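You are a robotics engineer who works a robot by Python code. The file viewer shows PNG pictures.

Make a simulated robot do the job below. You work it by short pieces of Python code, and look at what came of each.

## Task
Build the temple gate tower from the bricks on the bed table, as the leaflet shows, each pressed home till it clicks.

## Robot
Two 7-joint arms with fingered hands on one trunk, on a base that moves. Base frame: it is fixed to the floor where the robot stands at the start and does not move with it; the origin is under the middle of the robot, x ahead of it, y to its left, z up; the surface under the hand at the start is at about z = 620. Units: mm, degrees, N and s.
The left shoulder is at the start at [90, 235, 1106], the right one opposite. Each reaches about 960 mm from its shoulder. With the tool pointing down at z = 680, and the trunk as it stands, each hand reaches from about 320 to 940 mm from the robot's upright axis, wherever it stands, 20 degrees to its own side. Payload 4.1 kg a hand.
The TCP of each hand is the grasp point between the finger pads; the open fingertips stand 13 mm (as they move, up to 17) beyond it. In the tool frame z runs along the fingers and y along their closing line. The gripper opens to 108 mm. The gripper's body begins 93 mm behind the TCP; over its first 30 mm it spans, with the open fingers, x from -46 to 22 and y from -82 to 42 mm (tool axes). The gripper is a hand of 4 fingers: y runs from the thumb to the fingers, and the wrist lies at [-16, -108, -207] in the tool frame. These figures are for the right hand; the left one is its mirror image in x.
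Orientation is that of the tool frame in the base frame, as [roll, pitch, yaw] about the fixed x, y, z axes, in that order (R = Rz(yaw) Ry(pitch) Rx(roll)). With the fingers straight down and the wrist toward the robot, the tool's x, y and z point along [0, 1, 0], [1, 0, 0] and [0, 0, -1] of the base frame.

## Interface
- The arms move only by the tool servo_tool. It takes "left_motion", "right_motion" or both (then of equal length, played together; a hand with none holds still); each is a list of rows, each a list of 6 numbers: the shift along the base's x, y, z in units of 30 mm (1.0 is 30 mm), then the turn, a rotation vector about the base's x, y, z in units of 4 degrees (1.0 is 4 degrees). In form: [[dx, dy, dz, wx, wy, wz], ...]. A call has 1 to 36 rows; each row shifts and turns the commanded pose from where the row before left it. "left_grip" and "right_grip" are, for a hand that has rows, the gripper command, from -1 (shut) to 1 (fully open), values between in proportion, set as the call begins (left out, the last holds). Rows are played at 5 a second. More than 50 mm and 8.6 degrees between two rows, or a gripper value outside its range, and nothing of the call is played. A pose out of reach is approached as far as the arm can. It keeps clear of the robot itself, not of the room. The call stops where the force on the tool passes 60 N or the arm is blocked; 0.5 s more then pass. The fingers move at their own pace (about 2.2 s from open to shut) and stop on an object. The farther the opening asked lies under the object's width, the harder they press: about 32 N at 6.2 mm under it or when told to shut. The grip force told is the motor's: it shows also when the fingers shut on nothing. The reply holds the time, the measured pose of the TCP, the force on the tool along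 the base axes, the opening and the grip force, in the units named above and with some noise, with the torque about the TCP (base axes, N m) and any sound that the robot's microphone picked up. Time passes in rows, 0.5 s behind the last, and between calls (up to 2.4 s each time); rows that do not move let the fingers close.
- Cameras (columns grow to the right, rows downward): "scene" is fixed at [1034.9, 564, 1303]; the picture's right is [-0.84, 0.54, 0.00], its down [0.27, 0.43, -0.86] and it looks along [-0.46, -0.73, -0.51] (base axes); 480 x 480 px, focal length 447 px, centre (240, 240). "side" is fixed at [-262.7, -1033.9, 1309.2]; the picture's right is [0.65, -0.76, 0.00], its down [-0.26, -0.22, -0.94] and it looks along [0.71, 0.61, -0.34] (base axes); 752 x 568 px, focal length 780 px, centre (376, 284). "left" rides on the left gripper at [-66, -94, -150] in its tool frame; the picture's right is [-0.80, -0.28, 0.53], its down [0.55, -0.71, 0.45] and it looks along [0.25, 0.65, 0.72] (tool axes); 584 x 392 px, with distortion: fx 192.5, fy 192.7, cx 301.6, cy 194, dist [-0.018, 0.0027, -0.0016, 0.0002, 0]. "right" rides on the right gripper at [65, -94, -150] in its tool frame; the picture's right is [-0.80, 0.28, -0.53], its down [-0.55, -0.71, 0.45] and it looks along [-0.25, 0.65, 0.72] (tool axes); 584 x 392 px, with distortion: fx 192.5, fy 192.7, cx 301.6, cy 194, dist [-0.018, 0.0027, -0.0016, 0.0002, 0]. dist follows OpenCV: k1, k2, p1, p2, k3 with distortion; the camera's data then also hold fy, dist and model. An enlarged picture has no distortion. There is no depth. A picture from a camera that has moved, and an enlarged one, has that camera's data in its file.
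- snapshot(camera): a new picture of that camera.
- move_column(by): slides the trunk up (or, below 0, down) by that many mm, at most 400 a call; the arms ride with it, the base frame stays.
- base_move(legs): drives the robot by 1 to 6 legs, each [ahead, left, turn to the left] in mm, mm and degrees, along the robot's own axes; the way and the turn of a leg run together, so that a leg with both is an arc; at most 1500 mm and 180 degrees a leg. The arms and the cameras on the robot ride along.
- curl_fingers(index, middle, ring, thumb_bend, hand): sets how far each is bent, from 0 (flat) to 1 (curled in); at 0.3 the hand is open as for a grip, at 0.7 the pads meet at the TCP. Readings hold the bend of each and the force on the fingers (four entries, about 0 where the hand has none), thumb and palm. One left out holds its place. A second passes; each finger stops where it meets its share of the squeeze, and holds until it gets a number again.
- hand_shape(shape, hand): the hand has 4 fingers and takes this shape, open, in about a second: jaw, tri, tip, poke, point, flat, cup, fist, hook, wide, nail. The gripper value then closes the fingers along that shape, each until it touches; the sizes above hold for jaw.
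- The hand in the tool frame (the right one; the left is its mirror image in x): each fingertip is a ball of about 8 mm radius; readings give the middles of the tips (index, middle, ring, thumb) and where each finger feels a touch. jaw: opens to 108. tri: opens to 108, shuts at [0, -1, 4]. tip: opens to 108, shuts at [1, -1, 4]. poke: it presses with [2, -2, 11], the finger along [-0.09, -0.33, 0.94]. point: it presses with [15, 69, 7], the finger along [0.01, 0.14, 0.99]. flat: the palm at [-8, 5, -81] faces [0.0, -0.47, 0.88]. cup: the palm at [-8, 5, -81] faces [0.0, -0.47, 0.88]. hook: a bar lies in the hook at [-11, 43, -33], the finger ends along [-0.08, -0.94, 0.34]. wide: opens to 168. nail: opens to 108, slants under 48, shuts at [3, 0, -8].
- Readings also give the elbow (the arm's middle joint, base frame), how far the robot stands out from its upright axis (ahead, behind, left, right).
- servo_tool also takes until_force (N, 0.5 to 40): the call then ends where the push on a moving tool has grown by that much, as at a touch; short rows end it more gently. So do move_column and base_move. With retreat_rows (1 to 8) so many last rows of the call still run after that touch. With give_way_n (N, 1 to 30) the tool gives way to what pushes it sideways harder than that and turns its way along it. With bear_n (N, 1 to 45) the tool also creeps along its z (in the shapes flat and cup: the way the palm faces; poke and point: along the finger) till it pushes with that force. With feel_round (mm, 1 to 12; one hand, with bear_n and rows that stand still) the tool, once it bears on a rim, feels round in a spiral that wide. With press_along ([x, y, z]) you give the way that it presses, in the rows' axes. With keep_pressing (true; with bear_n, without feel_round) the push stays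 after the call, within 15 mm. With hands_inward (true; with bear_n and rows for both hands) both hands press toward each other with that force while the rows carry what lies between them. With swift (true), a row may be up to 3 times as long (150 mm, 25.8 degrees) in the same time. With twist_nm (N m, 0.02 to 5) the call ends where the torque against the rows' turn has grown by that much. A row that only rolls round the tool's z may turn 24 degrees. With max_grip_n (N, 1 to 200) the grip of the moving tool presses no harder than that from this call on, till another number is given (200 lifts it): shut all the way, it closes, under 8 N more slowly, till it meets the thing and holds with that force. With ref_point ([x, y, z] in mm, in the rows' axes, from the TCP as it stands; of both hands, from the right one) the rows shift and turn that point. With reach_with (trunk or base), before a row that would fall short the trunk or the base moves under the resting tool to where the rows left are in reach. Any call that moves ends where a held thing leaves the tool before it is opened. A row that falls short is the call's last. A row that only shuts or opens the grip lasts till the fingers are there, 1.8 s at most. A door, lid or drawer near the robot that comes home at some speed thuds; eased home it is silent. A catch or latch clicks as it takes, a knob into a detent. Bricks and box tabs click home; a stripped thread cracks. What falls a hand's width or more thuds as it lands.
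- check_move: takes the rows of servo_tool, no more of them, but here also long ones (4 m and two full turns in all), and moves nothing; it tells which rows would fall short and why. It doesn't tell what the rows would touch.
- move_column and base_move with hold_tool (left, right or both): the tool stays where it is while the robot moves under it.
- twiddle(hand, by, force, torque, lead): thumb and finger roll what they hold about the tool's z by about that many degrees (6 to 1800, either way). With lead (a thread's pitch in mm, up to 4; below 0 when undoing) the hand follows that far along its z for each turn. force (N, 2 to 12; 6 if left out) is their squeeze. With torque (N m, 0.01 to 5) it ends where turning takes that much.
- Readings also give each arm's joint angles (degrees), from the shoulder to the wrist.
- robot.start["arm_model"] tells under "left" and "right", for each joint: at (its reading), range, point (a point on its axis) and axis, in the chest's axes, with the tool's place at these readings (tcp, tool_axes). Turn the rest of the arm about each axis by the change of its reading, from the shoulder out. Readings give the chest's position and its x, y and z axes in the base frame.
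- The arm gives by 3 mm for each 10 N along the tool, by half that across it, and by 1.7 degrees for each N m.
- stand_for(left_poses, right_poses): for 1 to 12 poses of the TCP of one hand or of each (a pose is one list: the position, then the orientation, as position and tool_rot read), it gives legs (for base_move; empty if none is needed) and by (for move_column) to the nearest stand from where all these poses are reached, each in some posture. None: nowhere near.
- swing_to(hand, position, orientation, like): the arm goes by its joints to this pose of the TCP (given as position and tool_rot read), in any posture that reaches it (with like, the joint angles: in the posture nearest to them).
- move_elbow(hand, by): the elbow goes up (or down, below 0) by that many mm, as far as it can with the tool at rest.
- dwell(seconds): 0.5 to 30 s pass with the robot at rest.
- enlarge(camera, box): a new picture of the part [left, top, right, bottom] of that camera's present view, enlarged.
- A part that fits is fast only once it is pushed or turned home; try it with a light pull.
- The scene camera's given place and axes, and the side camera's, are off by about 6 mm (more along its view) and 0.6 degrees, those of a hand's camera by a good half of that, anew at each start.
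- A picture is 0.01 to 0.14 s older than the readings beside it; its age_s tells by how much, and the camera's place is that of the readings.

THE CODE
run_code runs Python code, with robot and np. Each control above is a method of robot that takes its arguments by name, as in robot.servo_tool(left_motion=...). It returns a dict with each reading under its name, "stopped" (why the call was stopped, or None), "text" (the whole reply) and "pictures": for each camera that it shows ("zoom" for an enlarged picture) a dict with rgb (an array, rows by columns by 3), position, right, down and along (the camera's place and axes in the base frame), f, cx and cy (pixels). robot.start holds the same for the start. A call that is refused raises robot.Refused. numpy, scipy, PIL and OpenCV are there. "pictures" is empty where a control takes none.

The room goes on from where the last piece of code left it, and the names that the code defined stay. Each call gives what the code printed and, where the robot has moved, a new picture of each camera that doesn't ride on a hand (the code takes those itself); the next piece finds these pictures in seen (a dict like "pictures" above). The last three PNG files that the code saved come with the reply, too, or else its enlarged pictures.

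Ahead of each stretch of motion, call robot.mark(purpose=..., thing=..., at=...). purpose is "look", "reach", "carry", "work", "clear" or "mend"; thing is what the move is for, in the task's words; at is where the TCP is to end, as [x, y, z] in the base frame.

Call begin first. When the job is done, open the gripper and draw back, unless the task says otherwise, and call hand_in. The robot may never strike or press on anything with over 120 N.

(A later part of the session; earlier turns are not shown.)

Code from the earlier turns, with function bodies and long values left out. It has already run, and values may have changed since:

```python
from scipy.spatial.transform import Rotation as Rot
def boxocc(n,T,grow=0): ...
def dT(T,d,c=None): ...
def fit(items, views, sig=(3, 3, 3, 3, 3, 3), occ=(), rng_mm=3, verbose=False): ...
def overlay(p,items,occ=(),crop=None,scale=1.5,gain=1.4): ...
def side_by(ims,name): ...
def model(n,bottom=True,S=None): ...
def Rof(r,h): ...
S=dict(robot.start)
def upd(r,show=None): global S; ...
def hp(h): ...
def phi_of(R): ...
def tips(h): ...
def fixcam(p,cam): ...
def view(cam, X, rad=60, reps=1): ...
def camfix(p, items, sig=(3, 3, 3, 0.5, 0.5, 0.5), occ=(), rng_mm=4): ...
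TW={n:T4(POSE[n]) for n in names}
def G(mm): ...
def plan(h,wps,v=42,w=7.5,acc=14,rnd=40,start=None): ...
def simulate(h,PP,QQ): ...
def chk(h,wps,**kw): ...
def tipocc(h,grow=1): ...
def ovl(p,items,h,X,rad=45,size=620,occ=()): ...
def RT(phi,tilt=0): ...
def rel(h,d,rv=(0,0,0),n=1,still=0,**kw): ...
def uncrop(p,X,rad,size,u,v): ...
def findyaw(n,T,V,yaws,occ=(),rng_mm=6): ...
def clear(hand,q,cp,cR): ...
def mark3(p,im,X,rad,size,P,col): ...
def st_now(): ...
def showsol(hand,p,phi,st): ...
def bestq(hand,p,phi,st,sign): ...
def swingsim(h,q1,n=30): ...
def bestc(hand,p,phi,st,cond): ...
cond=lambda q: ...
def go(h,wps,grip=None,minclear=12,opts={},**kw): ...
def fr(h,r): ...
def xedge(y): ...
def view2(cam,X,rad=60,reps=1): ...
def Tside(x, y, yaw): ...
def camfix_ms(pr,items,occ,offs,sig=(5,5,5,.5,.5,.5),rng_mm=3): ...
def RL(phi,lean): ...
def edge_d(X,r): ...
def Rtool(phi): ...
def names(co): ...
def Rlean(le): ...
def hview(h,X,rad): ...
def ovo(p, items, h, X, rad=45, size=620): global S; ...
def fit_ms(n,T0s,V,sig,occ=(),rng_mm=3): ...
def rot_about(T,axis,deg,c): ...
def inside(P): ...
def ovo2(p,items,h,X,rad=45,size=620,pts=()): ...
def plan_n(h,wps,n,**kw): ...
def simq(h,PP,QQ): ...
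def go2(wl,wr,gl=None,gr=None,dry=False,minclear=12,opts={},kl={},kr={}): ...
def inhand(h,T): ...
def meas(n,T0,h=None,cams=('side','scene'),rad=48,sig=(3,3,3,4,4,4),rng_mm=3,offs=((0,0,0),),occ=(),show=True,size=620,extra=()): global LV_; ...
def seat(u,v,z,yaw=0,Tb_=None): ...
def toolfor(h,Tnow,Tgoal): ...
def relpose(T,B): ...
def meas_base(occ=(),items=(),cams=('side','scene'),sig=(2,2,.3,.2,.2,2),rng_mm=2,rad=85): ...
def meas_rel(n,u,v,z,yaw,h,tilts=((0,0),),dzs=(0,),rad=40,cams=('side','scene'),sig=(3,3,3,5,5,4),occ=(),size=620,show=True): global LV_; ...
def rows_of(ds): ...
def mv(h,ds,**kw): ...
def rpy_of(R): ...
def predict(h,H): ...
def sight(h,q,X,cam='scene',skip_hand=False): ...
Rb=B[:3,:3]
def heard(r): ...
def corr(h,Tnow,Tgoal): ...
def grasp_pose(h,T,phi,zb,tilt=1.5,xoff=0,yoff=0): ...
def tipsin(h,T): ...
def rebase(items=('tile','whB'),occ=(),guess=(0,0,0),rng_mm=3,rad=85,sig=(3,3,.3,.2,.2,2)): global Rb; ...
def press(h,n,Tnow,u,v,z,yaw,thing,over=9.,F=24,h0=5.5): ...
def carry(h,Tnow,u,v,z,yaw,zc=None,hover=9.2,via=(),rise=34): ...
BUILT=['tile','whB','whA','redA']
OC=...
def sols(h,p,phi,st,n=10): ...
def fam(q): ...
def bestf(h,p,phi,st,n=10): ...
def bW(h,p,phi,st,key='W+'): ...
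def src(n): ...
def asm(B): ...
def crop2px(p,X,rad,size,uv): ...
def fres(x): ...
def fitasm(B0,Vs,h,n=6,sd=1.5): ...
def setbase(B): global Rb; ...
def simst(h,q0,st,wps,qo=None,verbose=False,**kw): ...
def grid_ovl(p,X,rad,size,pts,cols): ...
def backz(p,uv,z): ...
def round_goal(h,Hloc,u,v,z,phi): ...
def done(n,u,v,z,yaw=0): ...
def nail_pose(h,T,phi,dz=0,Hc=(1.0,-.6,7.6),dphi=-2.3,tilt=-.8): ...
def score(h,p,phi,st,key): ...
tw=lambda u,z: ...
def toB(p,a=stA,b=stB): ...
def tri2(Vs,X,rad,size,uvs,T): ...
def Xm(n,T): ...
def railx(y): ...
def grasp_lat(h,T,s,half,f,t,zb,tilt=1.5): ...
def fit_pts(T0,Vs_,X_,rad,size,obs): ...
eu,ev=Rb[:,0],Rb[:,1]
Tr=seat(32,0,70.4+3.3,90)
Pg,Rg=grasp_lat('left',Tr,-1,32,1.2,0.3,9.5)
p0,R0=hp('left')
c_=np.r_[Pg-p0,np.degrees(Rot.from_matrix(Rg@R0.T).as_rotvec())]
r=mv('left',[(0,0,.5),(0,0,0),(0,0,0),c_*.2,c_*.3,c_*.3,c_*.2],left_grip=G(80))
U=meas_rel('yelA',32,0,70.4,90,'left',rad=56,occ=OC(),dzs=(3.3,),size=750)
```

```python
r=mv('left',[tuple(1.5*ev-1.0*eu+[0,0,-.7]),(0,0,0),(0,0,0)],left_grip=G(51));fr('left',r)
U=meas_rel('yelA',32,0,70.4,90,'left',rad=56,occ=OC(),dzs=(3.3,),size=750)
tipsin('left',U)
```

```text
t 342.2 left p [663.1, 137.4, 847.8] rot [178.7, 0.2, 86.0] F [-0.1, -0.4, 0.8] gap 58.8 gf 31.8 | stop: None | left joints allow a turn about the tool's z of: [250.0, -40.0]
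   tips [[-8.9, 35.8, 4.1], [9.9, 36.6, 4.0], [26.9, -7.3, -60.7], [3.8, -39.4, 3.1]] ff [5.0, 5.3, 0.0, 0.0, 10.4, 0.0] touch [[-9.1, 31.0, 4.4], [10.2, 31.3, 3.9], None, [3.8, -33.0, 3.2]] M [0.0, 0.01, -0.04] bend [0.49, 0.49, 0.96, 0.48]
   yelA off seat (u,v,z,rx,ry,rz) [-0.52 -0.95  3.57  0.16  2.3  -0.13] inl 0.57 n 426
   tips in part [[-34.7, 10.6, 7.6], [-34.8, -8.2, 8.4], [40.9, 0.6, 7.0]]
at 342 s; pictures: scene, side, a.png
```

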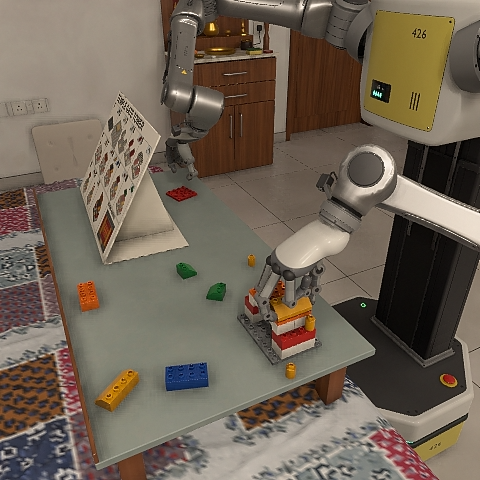

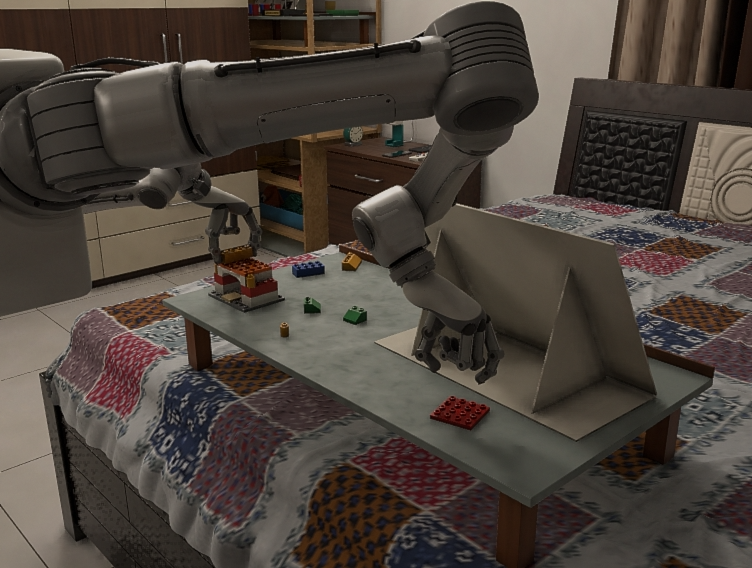

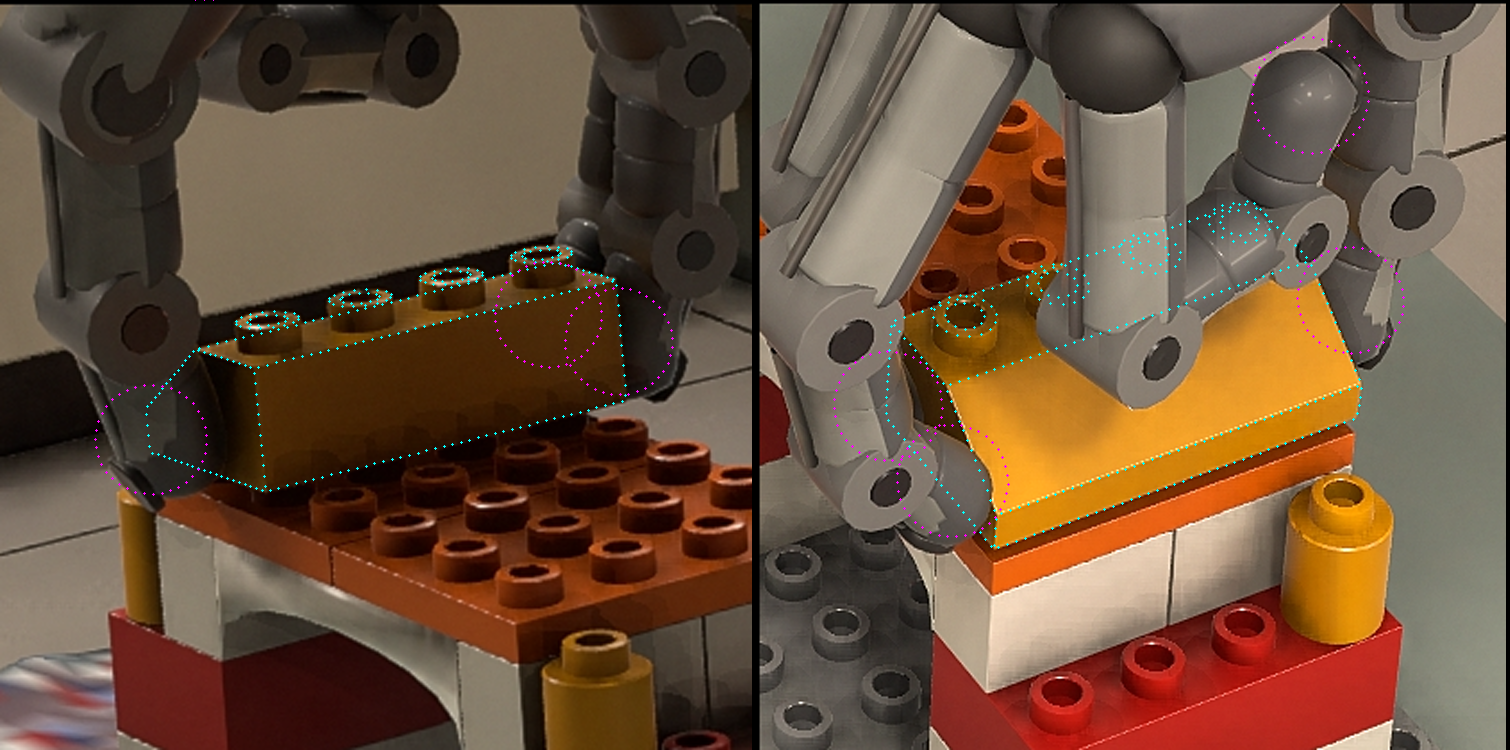

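```python
robot.mark(purpose='work',thing='yellow slope',at=[float(a) for a in hp('left')[0]-[0,0,3.5]])
r=mv('left',[(0,0,-3)+tuple(-1.0*ev),(0,0,-4)+tuple(-1.0*ev),(0,0,-5),(0,0,-4.5),(0,0,-3.5)],until_force=36);fr('left',r);print(heard(r))
U=meas_rel('yelA',32,0,70.4,90,'left',rad=56,occ=OC(),dzs=(0,3.3),size=750)
tipsin('left',U)
```

```text
t 343.8 left p [664.5, 136.3, 834.6] rot [178.3, -1.8, 86.1] F [-0.2, -0.3, 13.6] gap 50.8 gf 10.8 | stop: None | left joints allow a turn about the tool's z of: [250.0, -40.0]
   tips [[-10.1, 34.1, 3.8], [10.0, 35.2, 4.3], [26.9, -4.5, -71.3], [4.3, -37.3, 2.1]] ff [10.6, 11.0, 0.1, 0.0, 22.4, 0.1] touch [[-9.5, 29.6, 3.7], [9.6, 30.9, 2.9], None, [3.4, -33.3, 3.5]] M [0.06, 0.02, 0.04] bend [0.5, 0.5, 1.0, 0.55]
[]
   yelA off seat (u,v,z,rx,ry,rz) [-0.88 -1.2   3.03 -0.16  0.45 -0.33] inl 0.60 n 423
   tips in part [[-34.4, 11.8, -4.8], [-34.6, -8.4, -4.5], [37.6, 0.4, -4.4]]
at 344 s; pictures: scene, side, a.png
```

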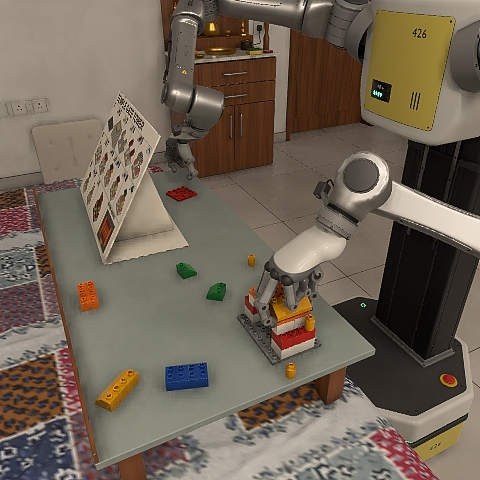

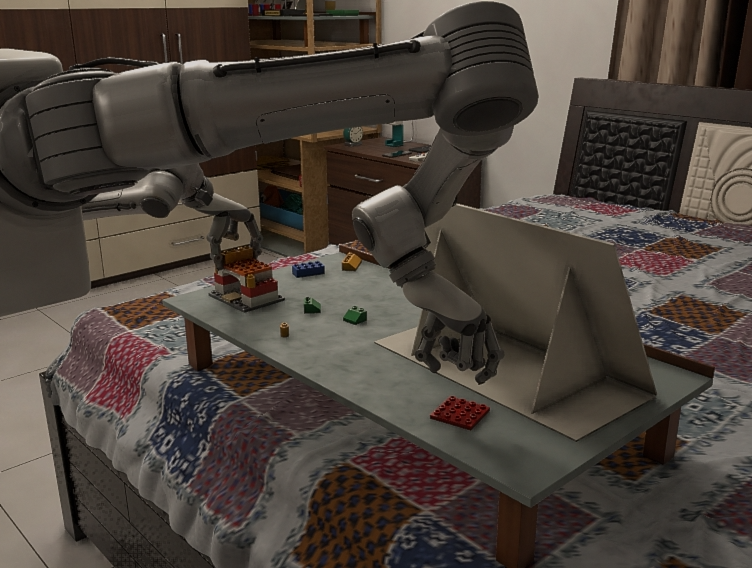

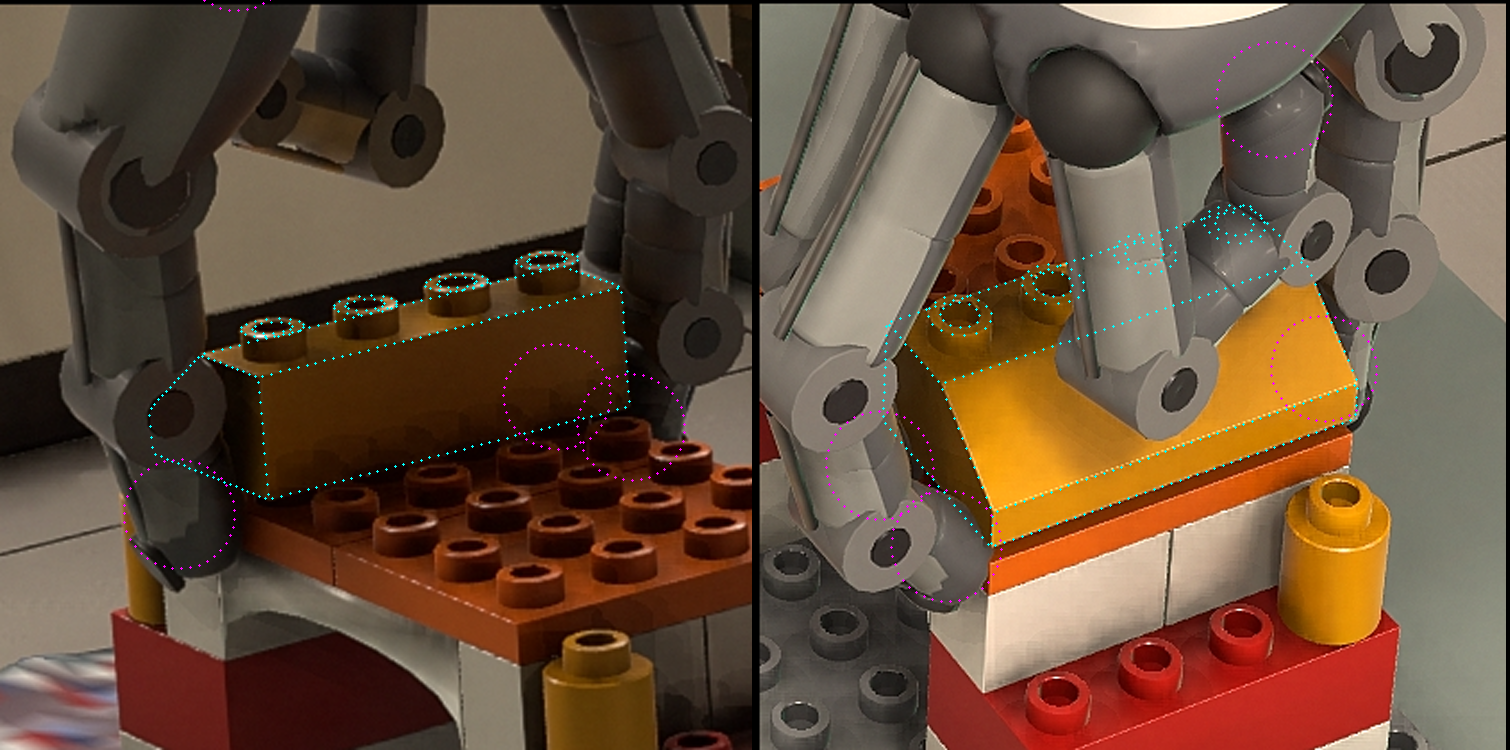

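```python
robot.mark(purpose='mend',thing='yellow slope (tips slid down; grip anew)',at=[float(a) for a in hp('left')[0]+[0,0,14]])
r=mv('left',[(0,0,4),(0,0,2.5)]);print(S['left_ft_force'])
r=mv('left',[(0,0,0),(0,0,0),(0,0,2),(0,0,6)+tuple(1.*ev),(0,0,6)+tuple(1.*ev)],left_grip=G(71));fr('left',r)
Vs=rebase(items=tuple(BUILT),occ=tipocc('left')+[boxocc('yelA',U)]);setbase(TW['base'])
U=meas_rel('yelA',32,0,70.4,90,'left',rad=56,occ=OC(),dzs=(3.,),size=750)
tipsin('left',U)
```

```text
t 344.7 left p [663.0, 135.8, 833.7] rot [178.5, -1.6, 86.1] F [0.2, 0.2, 0.0] gap 53.3 gf 18.3 | stop: None | left joints allow a turn about the tool's z of: [250.0, -40.0]
[0.2, 0.2, 0.0]
t 347.0 left p [663.0, 136.3, 848.2] rot [178.8, 0.2, 86.1] F [0.1, -0.6, -0.8] gap 71.9 gf 0.0 | stop: None | left joints allow a turn about the tool's z of: [250.0, -40.0]
   tips [[-8.7, 43.1, 3.4], [9.2, 44.1, 5.1], [26.7, -8.2, -60.4], [4.7, -44.6, 3.0]] ff [0.0, 0.1, 0.1, 0.1, 0.0, 0.0] touch None M [0.01, 0.03, -0.01] bend [0.44, 0.43, 0.95, 0.44]
   base [662.07 109.75 762.08  83.42] d [-0.16 -0.21  0.03  0.06  0.05 -0.61] inl 0.62 n 4029
   yelA off seat (u,v,z,rx,ry,rz) [ 0.21 -0.22  3.09 -0.2   0.38  0.04] inl 0.61 n 488
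   tips in part [[-42.6, 11.0, 9.4], [-42.9, -6.9, 7.7], [45.6, 1.7, 8.3]]
at 347 s; pictures: scene, side, a.png
```

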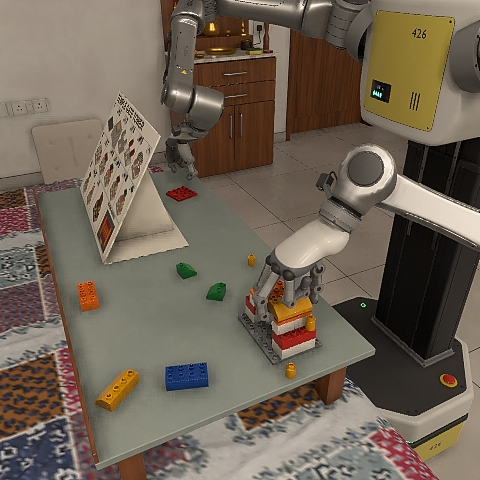

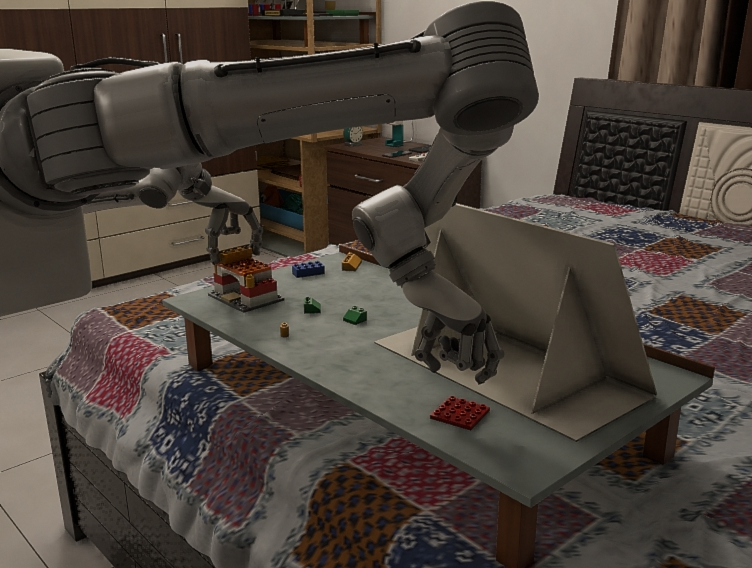

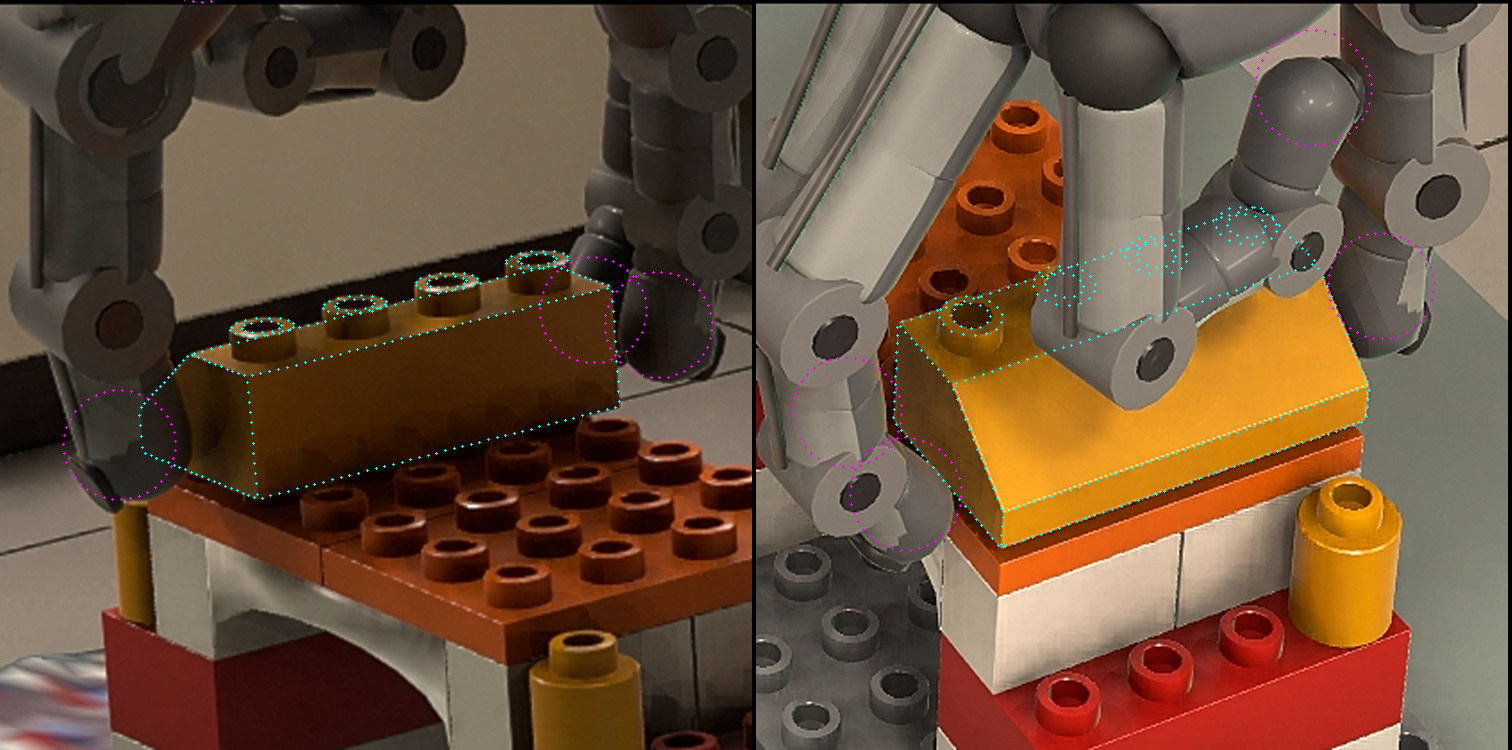

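```python
r=mv('left',[(0,0,2)],left_grip=-1,max_grip_n=200);fr('left',r)
r=upd(robot.dwell(seconds=1.0),'left');fr('left',r)
U=meas_rel('yelA',32,0,70.4,90,'left',rad=56,occ=OC(),dzs=(3.,),size=750)
tipsin('left',U)
```

```text
t 347.7 left p [663.9, 137.0, 849.7] rot [178.8, 0.2, 86.1] F [0.3, 0.8, -0.2] gap 61.8 gf 0.1 | stop: None | left joints allow a turn about the tool's z of: [250.0, -40.0]
   tips [[-9.9, 37.1, 3.7], [9.8, 36.7, 5.1], [26.7, -8.2, -60.4], [4.2, -41.1, 2.9]] ff [0.4, 1.0, 0.0, 0.1, 1.1, 0.0] touch [[-8.7, 30.5, 4.7], [10.5, 31.0, 4.5], None, [4.5, -33.0, 2.8]] M [0.01, 0.02, 0.0] bend [0.48, 0.48, 0.95, 0.46]
t 348.8 left p [663.8, 137.2, 849.7] rot [178.9, 0.1, 86.1] F [-0.1, 0.3, -0.3] gap 50.6 gf 32.3 | stop: None | 
   tips [[-9.3, 35.4, 3.3], [9.2, 35.6, 4.4], [27.3, -7.5, -68.3], [4.4, -36.1, 2.4]] ff [15.4, 16.6, 0.1, 0.0, 31.9, 0.1] touch [[-8.7, 31.1, 3.9], [7.9, 32.2, 4.4], None, [2.9, -32.7, 2.6]] M [0.03, 0.06, 0.03] bend [0.5, 0.49, 1.0, 0.55]
   yelA off seat (u,v,z,rx,ry,rz) [ 0.22 -0.49  3.03 -0.17  0.8  -0.33] inl 0.61 n 426
   tips in part [[-35.5, 10.9, 10.8], [-34.7, -7.6, 9.9], [36.7, 0.9, 10.6]]
at 349 s; pictures: scene, side, a.png
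```

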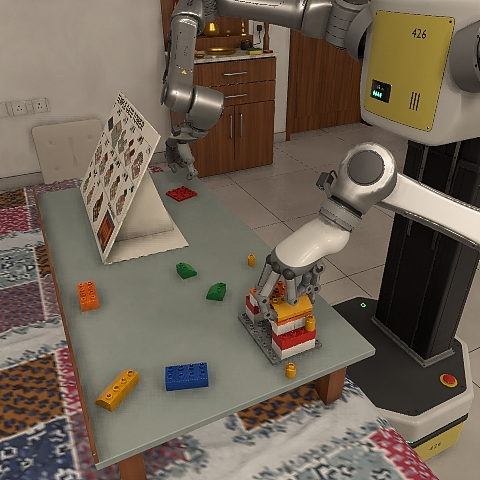

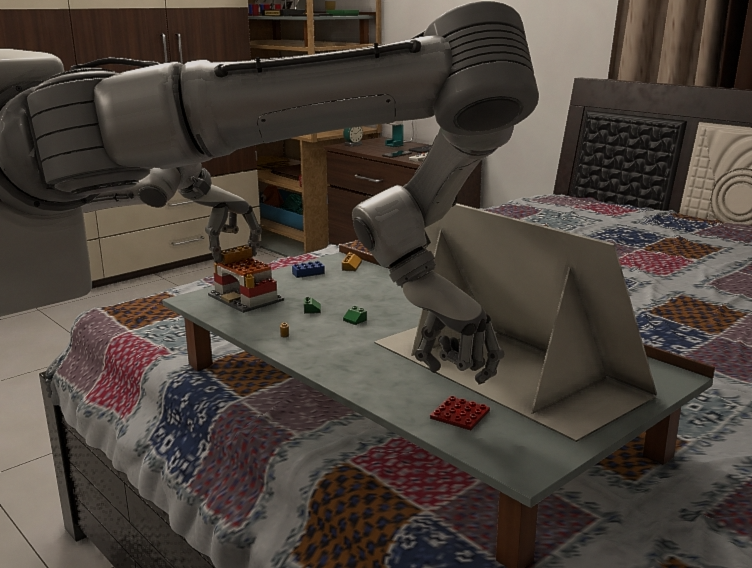

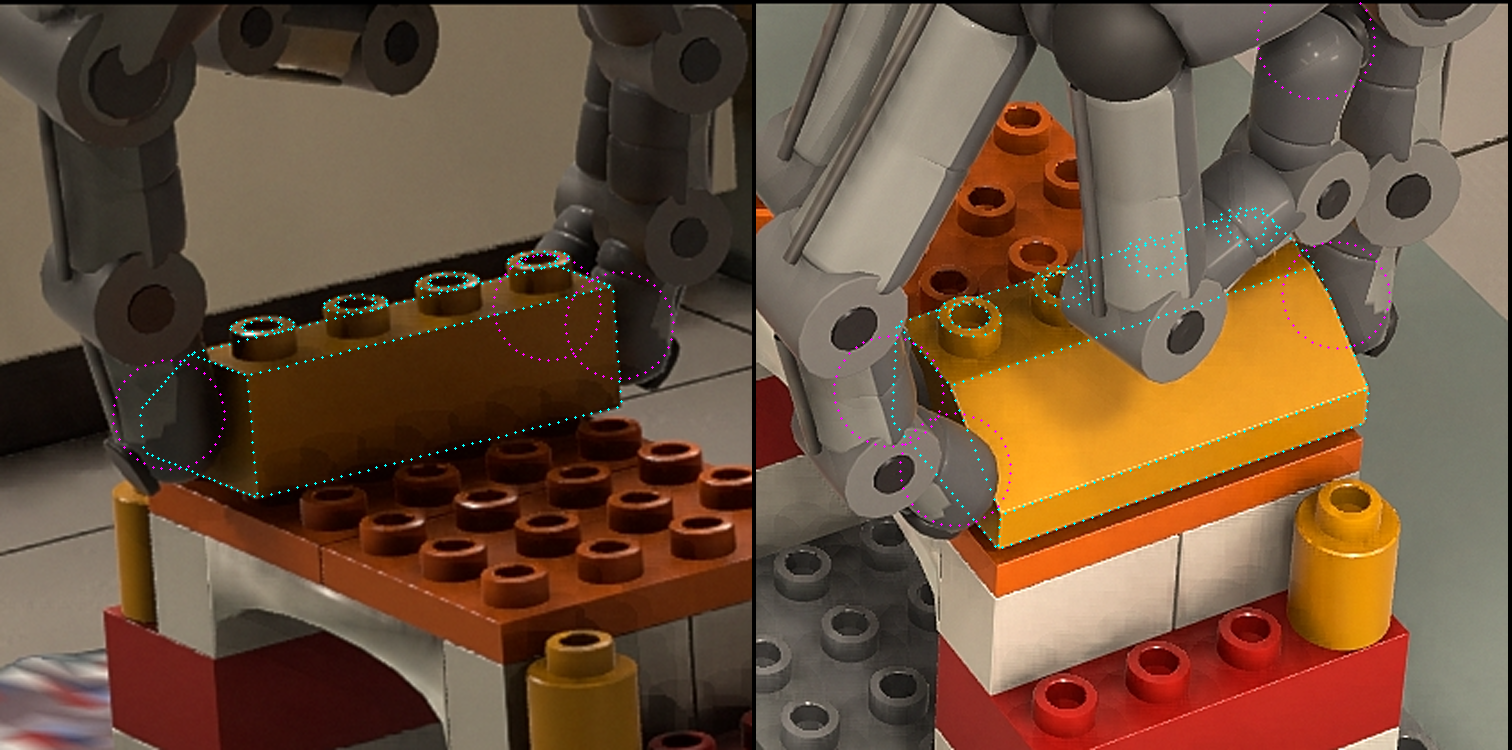

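```python
robot.mark(purpose='work',thing='yellow slope',at=[float(a) for a in hp('left')[0]-[0,0,3]])
r=mv('left',[(0,0,-5),(0,0,-5),(0,0,-5),(0,0,-4)],until_force=38);fr('left',r);print(heard(r))
U=meas_rel('yelA',32,0,70.4,90,'left',rad=56,occ=OC(),dzs=(0,3.),size=750)
tipsin('left',U)
```

```text
t 350.1 left p [664.9, 136.7, 845.4] rot [178.2, 0.0, 86.1] F [-1.2, 0.8, 26.7] gap 50.6 gf 31.9 | stop: None | left joints allow a turn about the tool's z of: [250.0, -40.0] heard: click
   tips [[-9.3, 35.4, 3.3], [9.1, 35.6, 2.3], [26.2, -4.1, -71.3], [3.7, -38.0, 2.7]] ff [15.9, 17.0, 0.0, 0.0, 33.9, 0.0] touch [[-9.2, 30.3, 3.8], [9.4, 30.2, 3.7], None, [2.1, -33.0, 3.0]] M [0.06, 0.1, 0.03] bend [0.5, 0.5, 1.0, 0.55]
['heard: click']
   yelA off seat (u,v,z,rx,ry,rz) [-0.44 -0.75 -0.08  0.05  0.54 -0.39] inl 0.56 n 422
   tips in part [[-36.4, 10.5, 10.2], [-35.5, -7.9, 11.4], [37.6, 1.4, 8.5]]
at 350 s; pictures: scene, side, a.png
```

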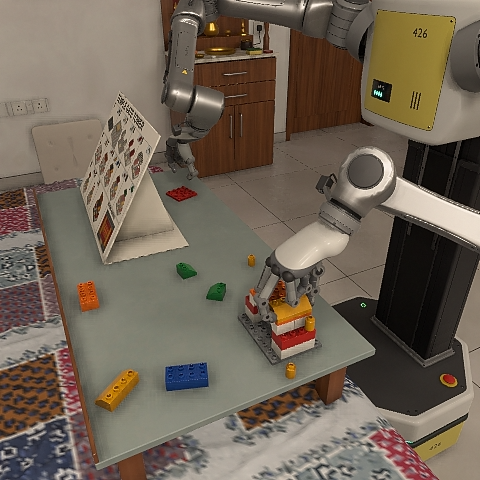

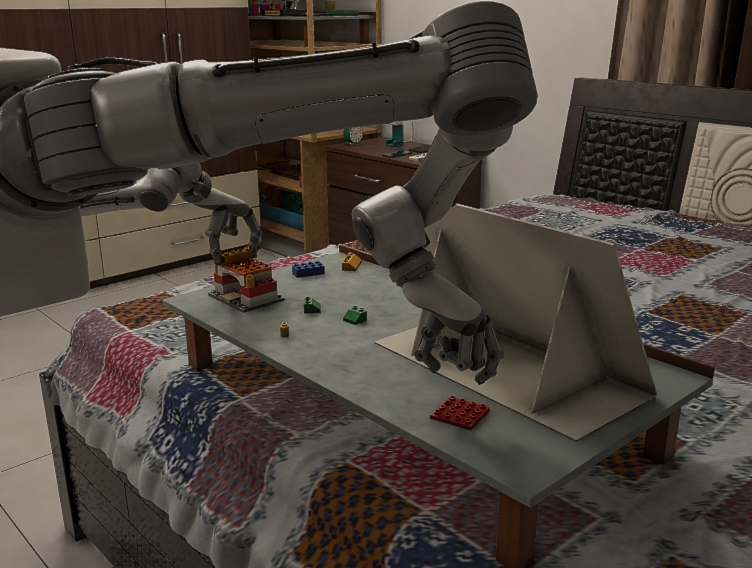

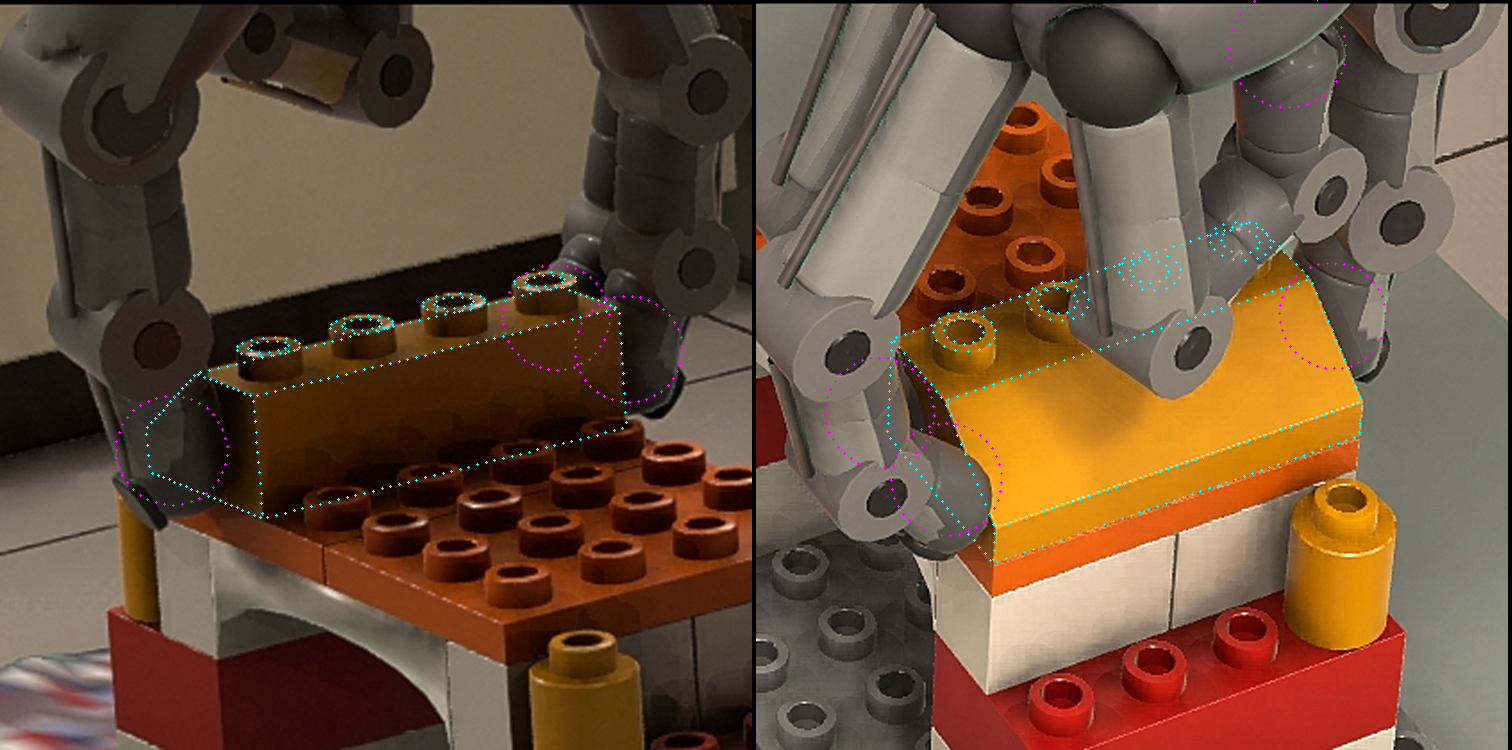

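```python
done('yelA',32,0,70.4,90)
def unload(h,k=1.85,keep=1.):
    f=S[h+'_ft_force'][2];d=max(0,(f-keep)/k)
    if d>.7:
        n=1 if d<7 else 2
        mv(h,[(0,0,d/n)]*n)
Pb,Rb_=grasp_lat('left',TW['blue'],-1,32,0,0,14.5)
robot.mark(purpose='clear',thing='yellow slope',at=[float(a) for a in hp('left')[0]+[0,0,40]])
unload('left')
r=mv('left',[(0,0,0)],left_grip=G(78));fr('left',r)
p0,R0=hp('left')
robot.mark(purpose='reach',thing='blue brick',at=[float(a) for a in Pb])
r=go('left',[(p0+[0,0,44],None),(np.r_[Pb[:2]+[-50,3],880],Rb_),(Pb+[0,0,42],Rb_),(Pb+[0,0,1],Rb_)],rnd=30);fr('left',r)
U=meas('blue',TW['blue'],'left',rad=58,sig=(2,2,.1,.1,.1,2),size=750,occ=OC())
```

```text
t 351.0 left p [664.4, 136.8, 846.3] rot [178.6, 0.2, 86.1] F [1.6, -0.1, 2.3] gap 50.1 gf 32.1 | stop: None | left joints allow a turn about the tool's z of: [250.0, -40.0]
t 352.5 left p [662.3, 136.3, 845.6] rot [178.9, 0.3, 86.0] F [-0.7, -0.2, 0.3] gap 77.1 gf 0.0 | stop: None | left joints allow a turn about the tool's z of: [250.0, -40.0]
   tips [[-10.4, 46.4, 4.2], [8.6, 47.3, 4.0], [27.7, -8.2, -59.3], [4.5, -47.1, 1.9]] ff [0.0, 0.0, 0.0, 0.0, 0.1, 0.0] touch None M [0.01, -0.03, 0.01] bend [0.41, 0.41, 0.95, 0.42]
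t 355.0 left p [845.1, 117.7, 783.4] rot [178.5, -0.1, 67.2] F [0.9, -0.4, -0.5] gap 76.6 gf 0.0 | stop: None | left joints allow a turn about the tool's z of: [80.0, -130.0]
   err [-2.21 -0.65 -1.45] q [38.5, 44.2, -41.4, 88.4, 41.2, -56.3, 26.7] clear 69 sim 68
   tips [[-10.4, 46.4, 4.2], [8.6, 47.3, 4.0], [27.0, -6.2, -59.7], [4.5, -47.1, 1.9]] ff [0.0, 0.0, 0.1, 0.0, 0.0, 0.0] touch None M [0.0, -0.01, 0.03] bend [0.41, 0.41, 0.95, 0.42]
   blue at [845.22 119.86 762.05] rpy [  0.   -0.1 154.8] inl 0.64 n 729
   tips in part [[-48.6, 8.6, 17.8], [-48.7, -10.4, 18.1], [45.5, -2.4, 17.6]]
at 355 s; pictures: scene, side, a.png
```

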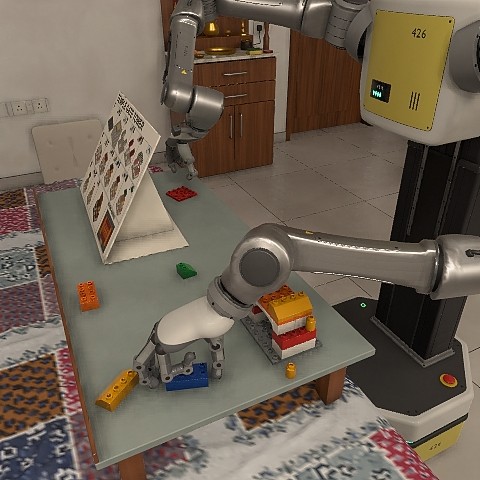

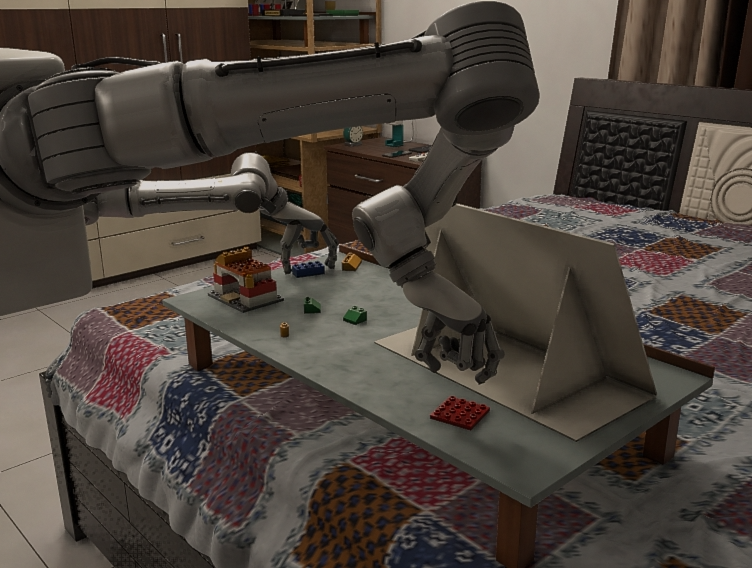

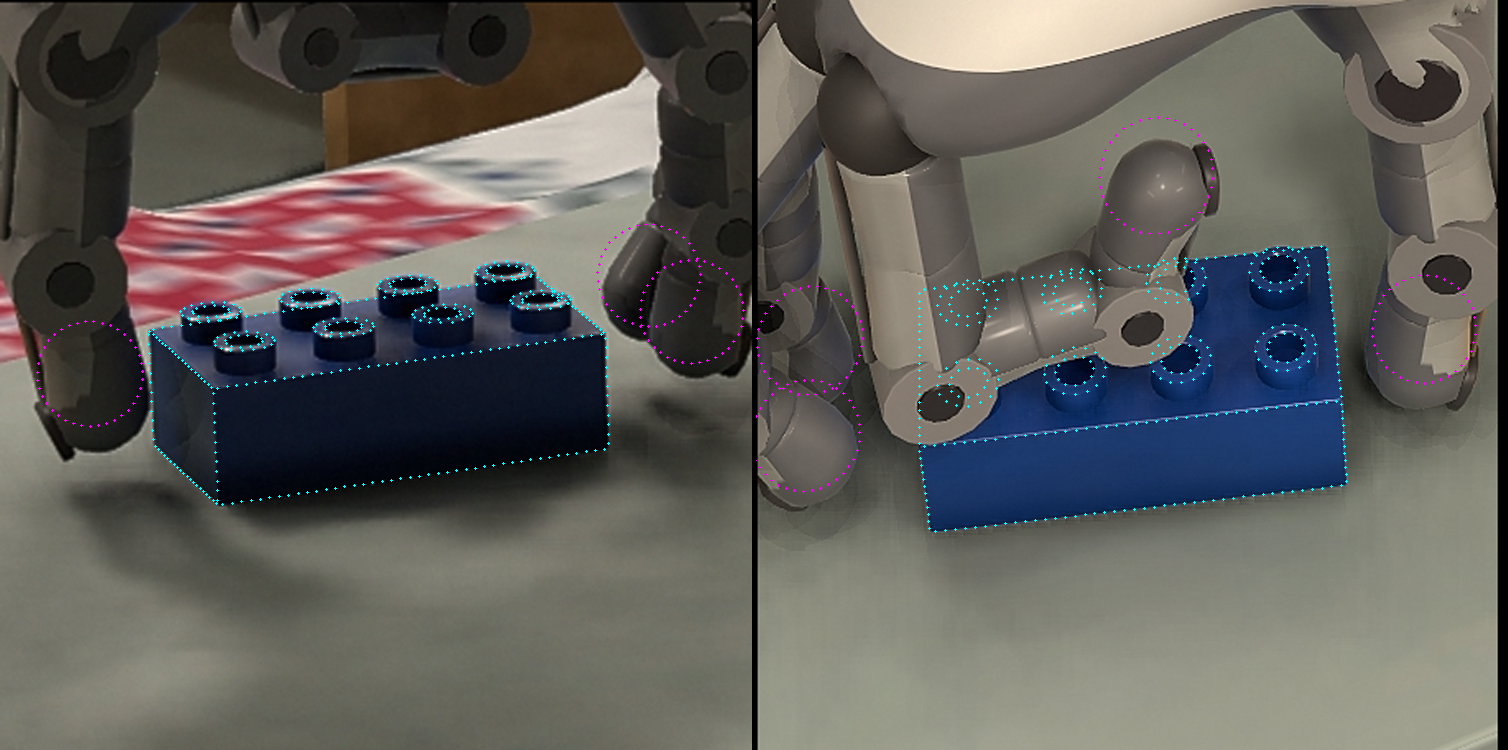

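```python
Tb=U.copy();d=Tb[:3,:3]@np.array([2.0,3.0,-2.2])
r=mv('left',[tuple(d)])
r=mv('left',[(0,0,0)],left_grip=-1,max_grip_n=200);fr('left',r)
U=meas('blue',Tb,'left',rad=58,sig=(2,2,.5,1,1,3),size=750,occ=OC())
```

```text
t 355.5 left p [841.5, 115.5, 779.8] rot [178.3, -0.1, 67.4] F [-0.3, 0.5, -0.8] gap 76.6 gf 0.0 | stop: None | left joints allow a turn about the tool's z of: [80.0, -140.0]
t 357.0 left p [841.7, 115.6, 780.1] rot [178.4, -0.1, 67.4] F [-1.6, -0.2, 0.0] gap 52.5 gf 32.2 | stop: None | left joints allow a turn about the tool's z of: [80.0, -140.0]
   tips [[-9.6, 37.1, 4.0], [10.0, 38.4, 4.8], [26.7, -6.6, -64.9], [2.3, -36.3, 3.1]] ff [16.5, 15.3, 0.0, 0.0, 31.8, 0.0] touch [[-10.1, 31.6, 4.4], [9.9, 32.5, 3.7], None, [2.6, -31.2, 2.2]] M [0.04, 0.01, -0.01] bend [0.48, 0.48, 0.98, 0.55]
   blue at [846.03 119.18 762.21] rpy [  0.1   0.2 154.9] inl 0.65 n 632
   tips in part [[-36.1, 11.2, 14.1], [-36.6, -8.4, 13.5], [37.7, 2.5, 13.3]]
at 357 s; pictures: scene, side, a.png
```

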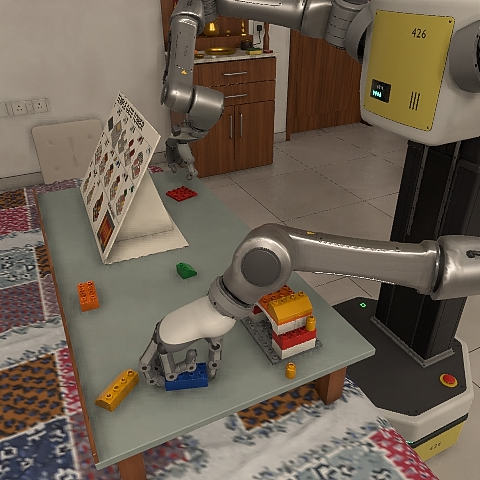

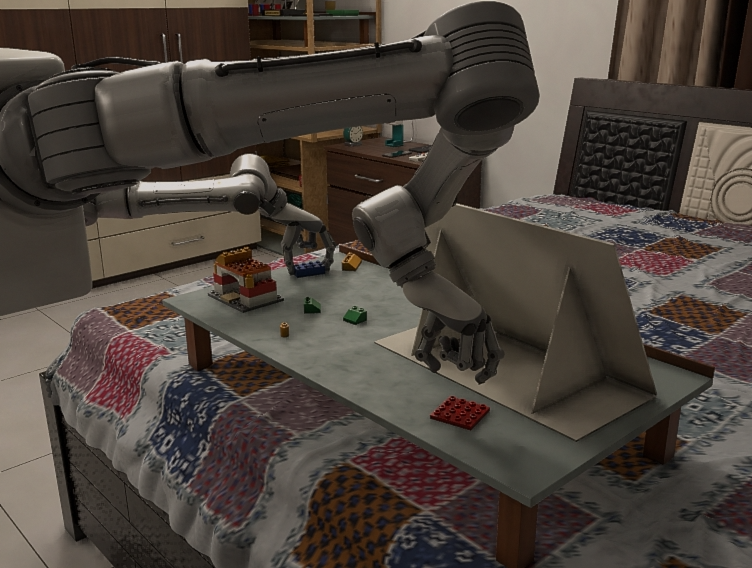

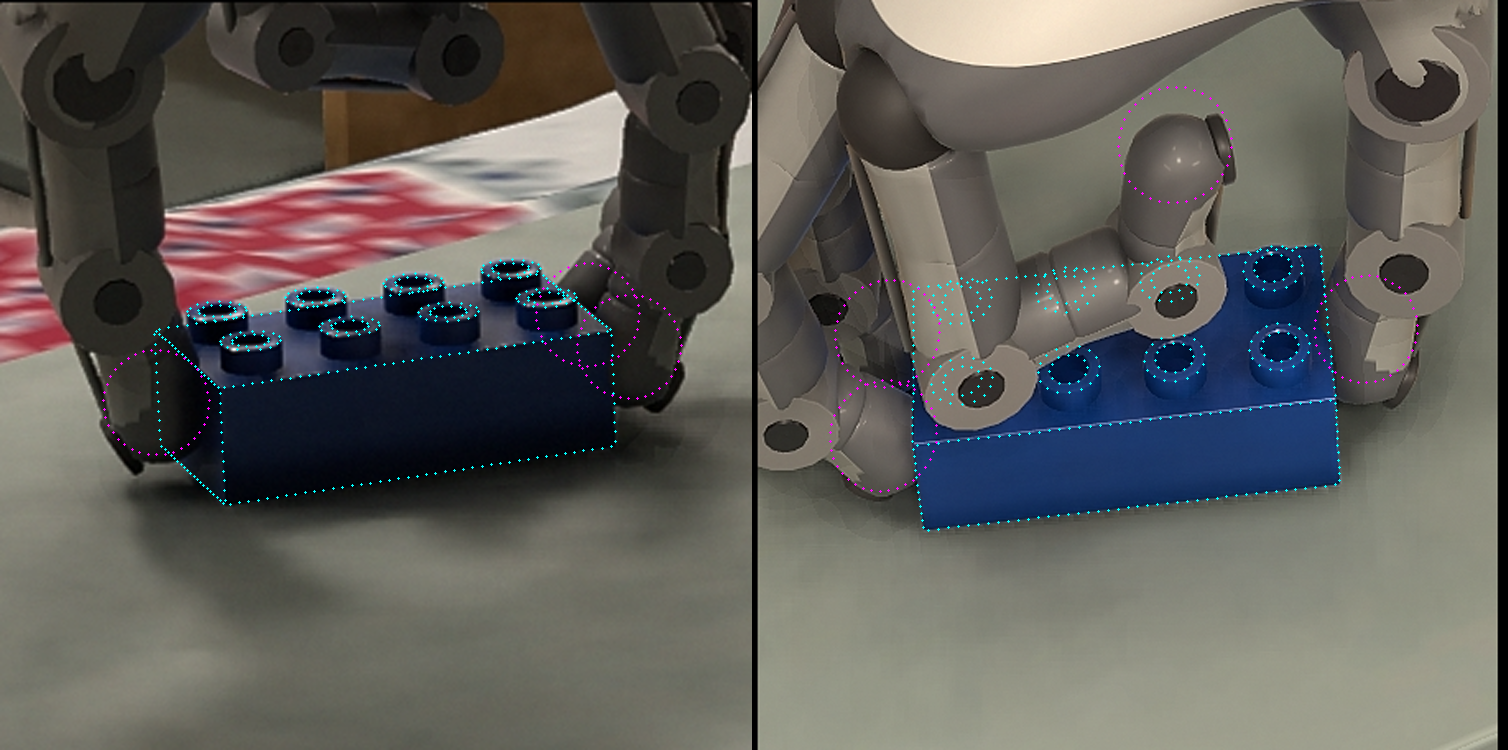

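```python
TA=U.copy()
wps,Pg=carry('left',TA,-6,0,70.4,90);print([w[0].round() for w in wps])
robot.mark(purpose='carry',thing='blue brick',at=[float(a) for a in Pg])
r=go('left',wps);fr('left',r)
Vs=rebase(items=tuple(BUILT),occ=tipocc('left')+[boxocc('blue',seat(-6,0,79.6,90),2)]);setbase(TW['base'])
U=meas_rel('blue',-6,0,70.4+9.2,90,'left',rad=54,occ=OC(),dzs=(0,-2,2),size=700)
```

```text
[array([842., 116., 814.]), array([817., 113., 890.]), array([658.,  99., 886.]), array([658.,  99., 860.])]
t 359.5 left p [658.3, 99.5, 858.1] rot [178.6, -0.1, 85.6] F [-0.1, -0.8, -1.4] gap 49.8 gf 32.4 | stop: None | left joints allow a turn about the tool's z of: [250.0, -30.0]
   err [-0.31 -0.08  1.44] q [25.6, 50.8, -39.7, 131.8, 22.5, -89.0, 63.9] clear 132 sim 65
   tips [[-10.0, 35.2, 3.4], [7.9, 37.2, 4.5], [27.0, -4.3, -70.3], [2.3, -36.3, 3.1]] ff [15.9, 15.6, 0.1, 0.0, 31.6, 0.1] touch [[-10.0, 32.6, 4.1], [8.7, 32.6, 3.9], None, [3.1, -30.8, 2.8]] M [-0.02, -0.02, -0.03] bend [0.49, 0.48, 1.0, 0.55]
   base [661.24 109.84 762.08  82.88] d [-0.83  0.09  0.03  0.05  0.04 -0.55] inl 0.64 n 4191
   blue off seat (u,v,z,rx,ry,rz) [ 0.63 -1.88 -0.02 -0.32 -0.2  -0.33] inl 0.57 n 576
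at 360 s; pictures: scene, side, a.png
```

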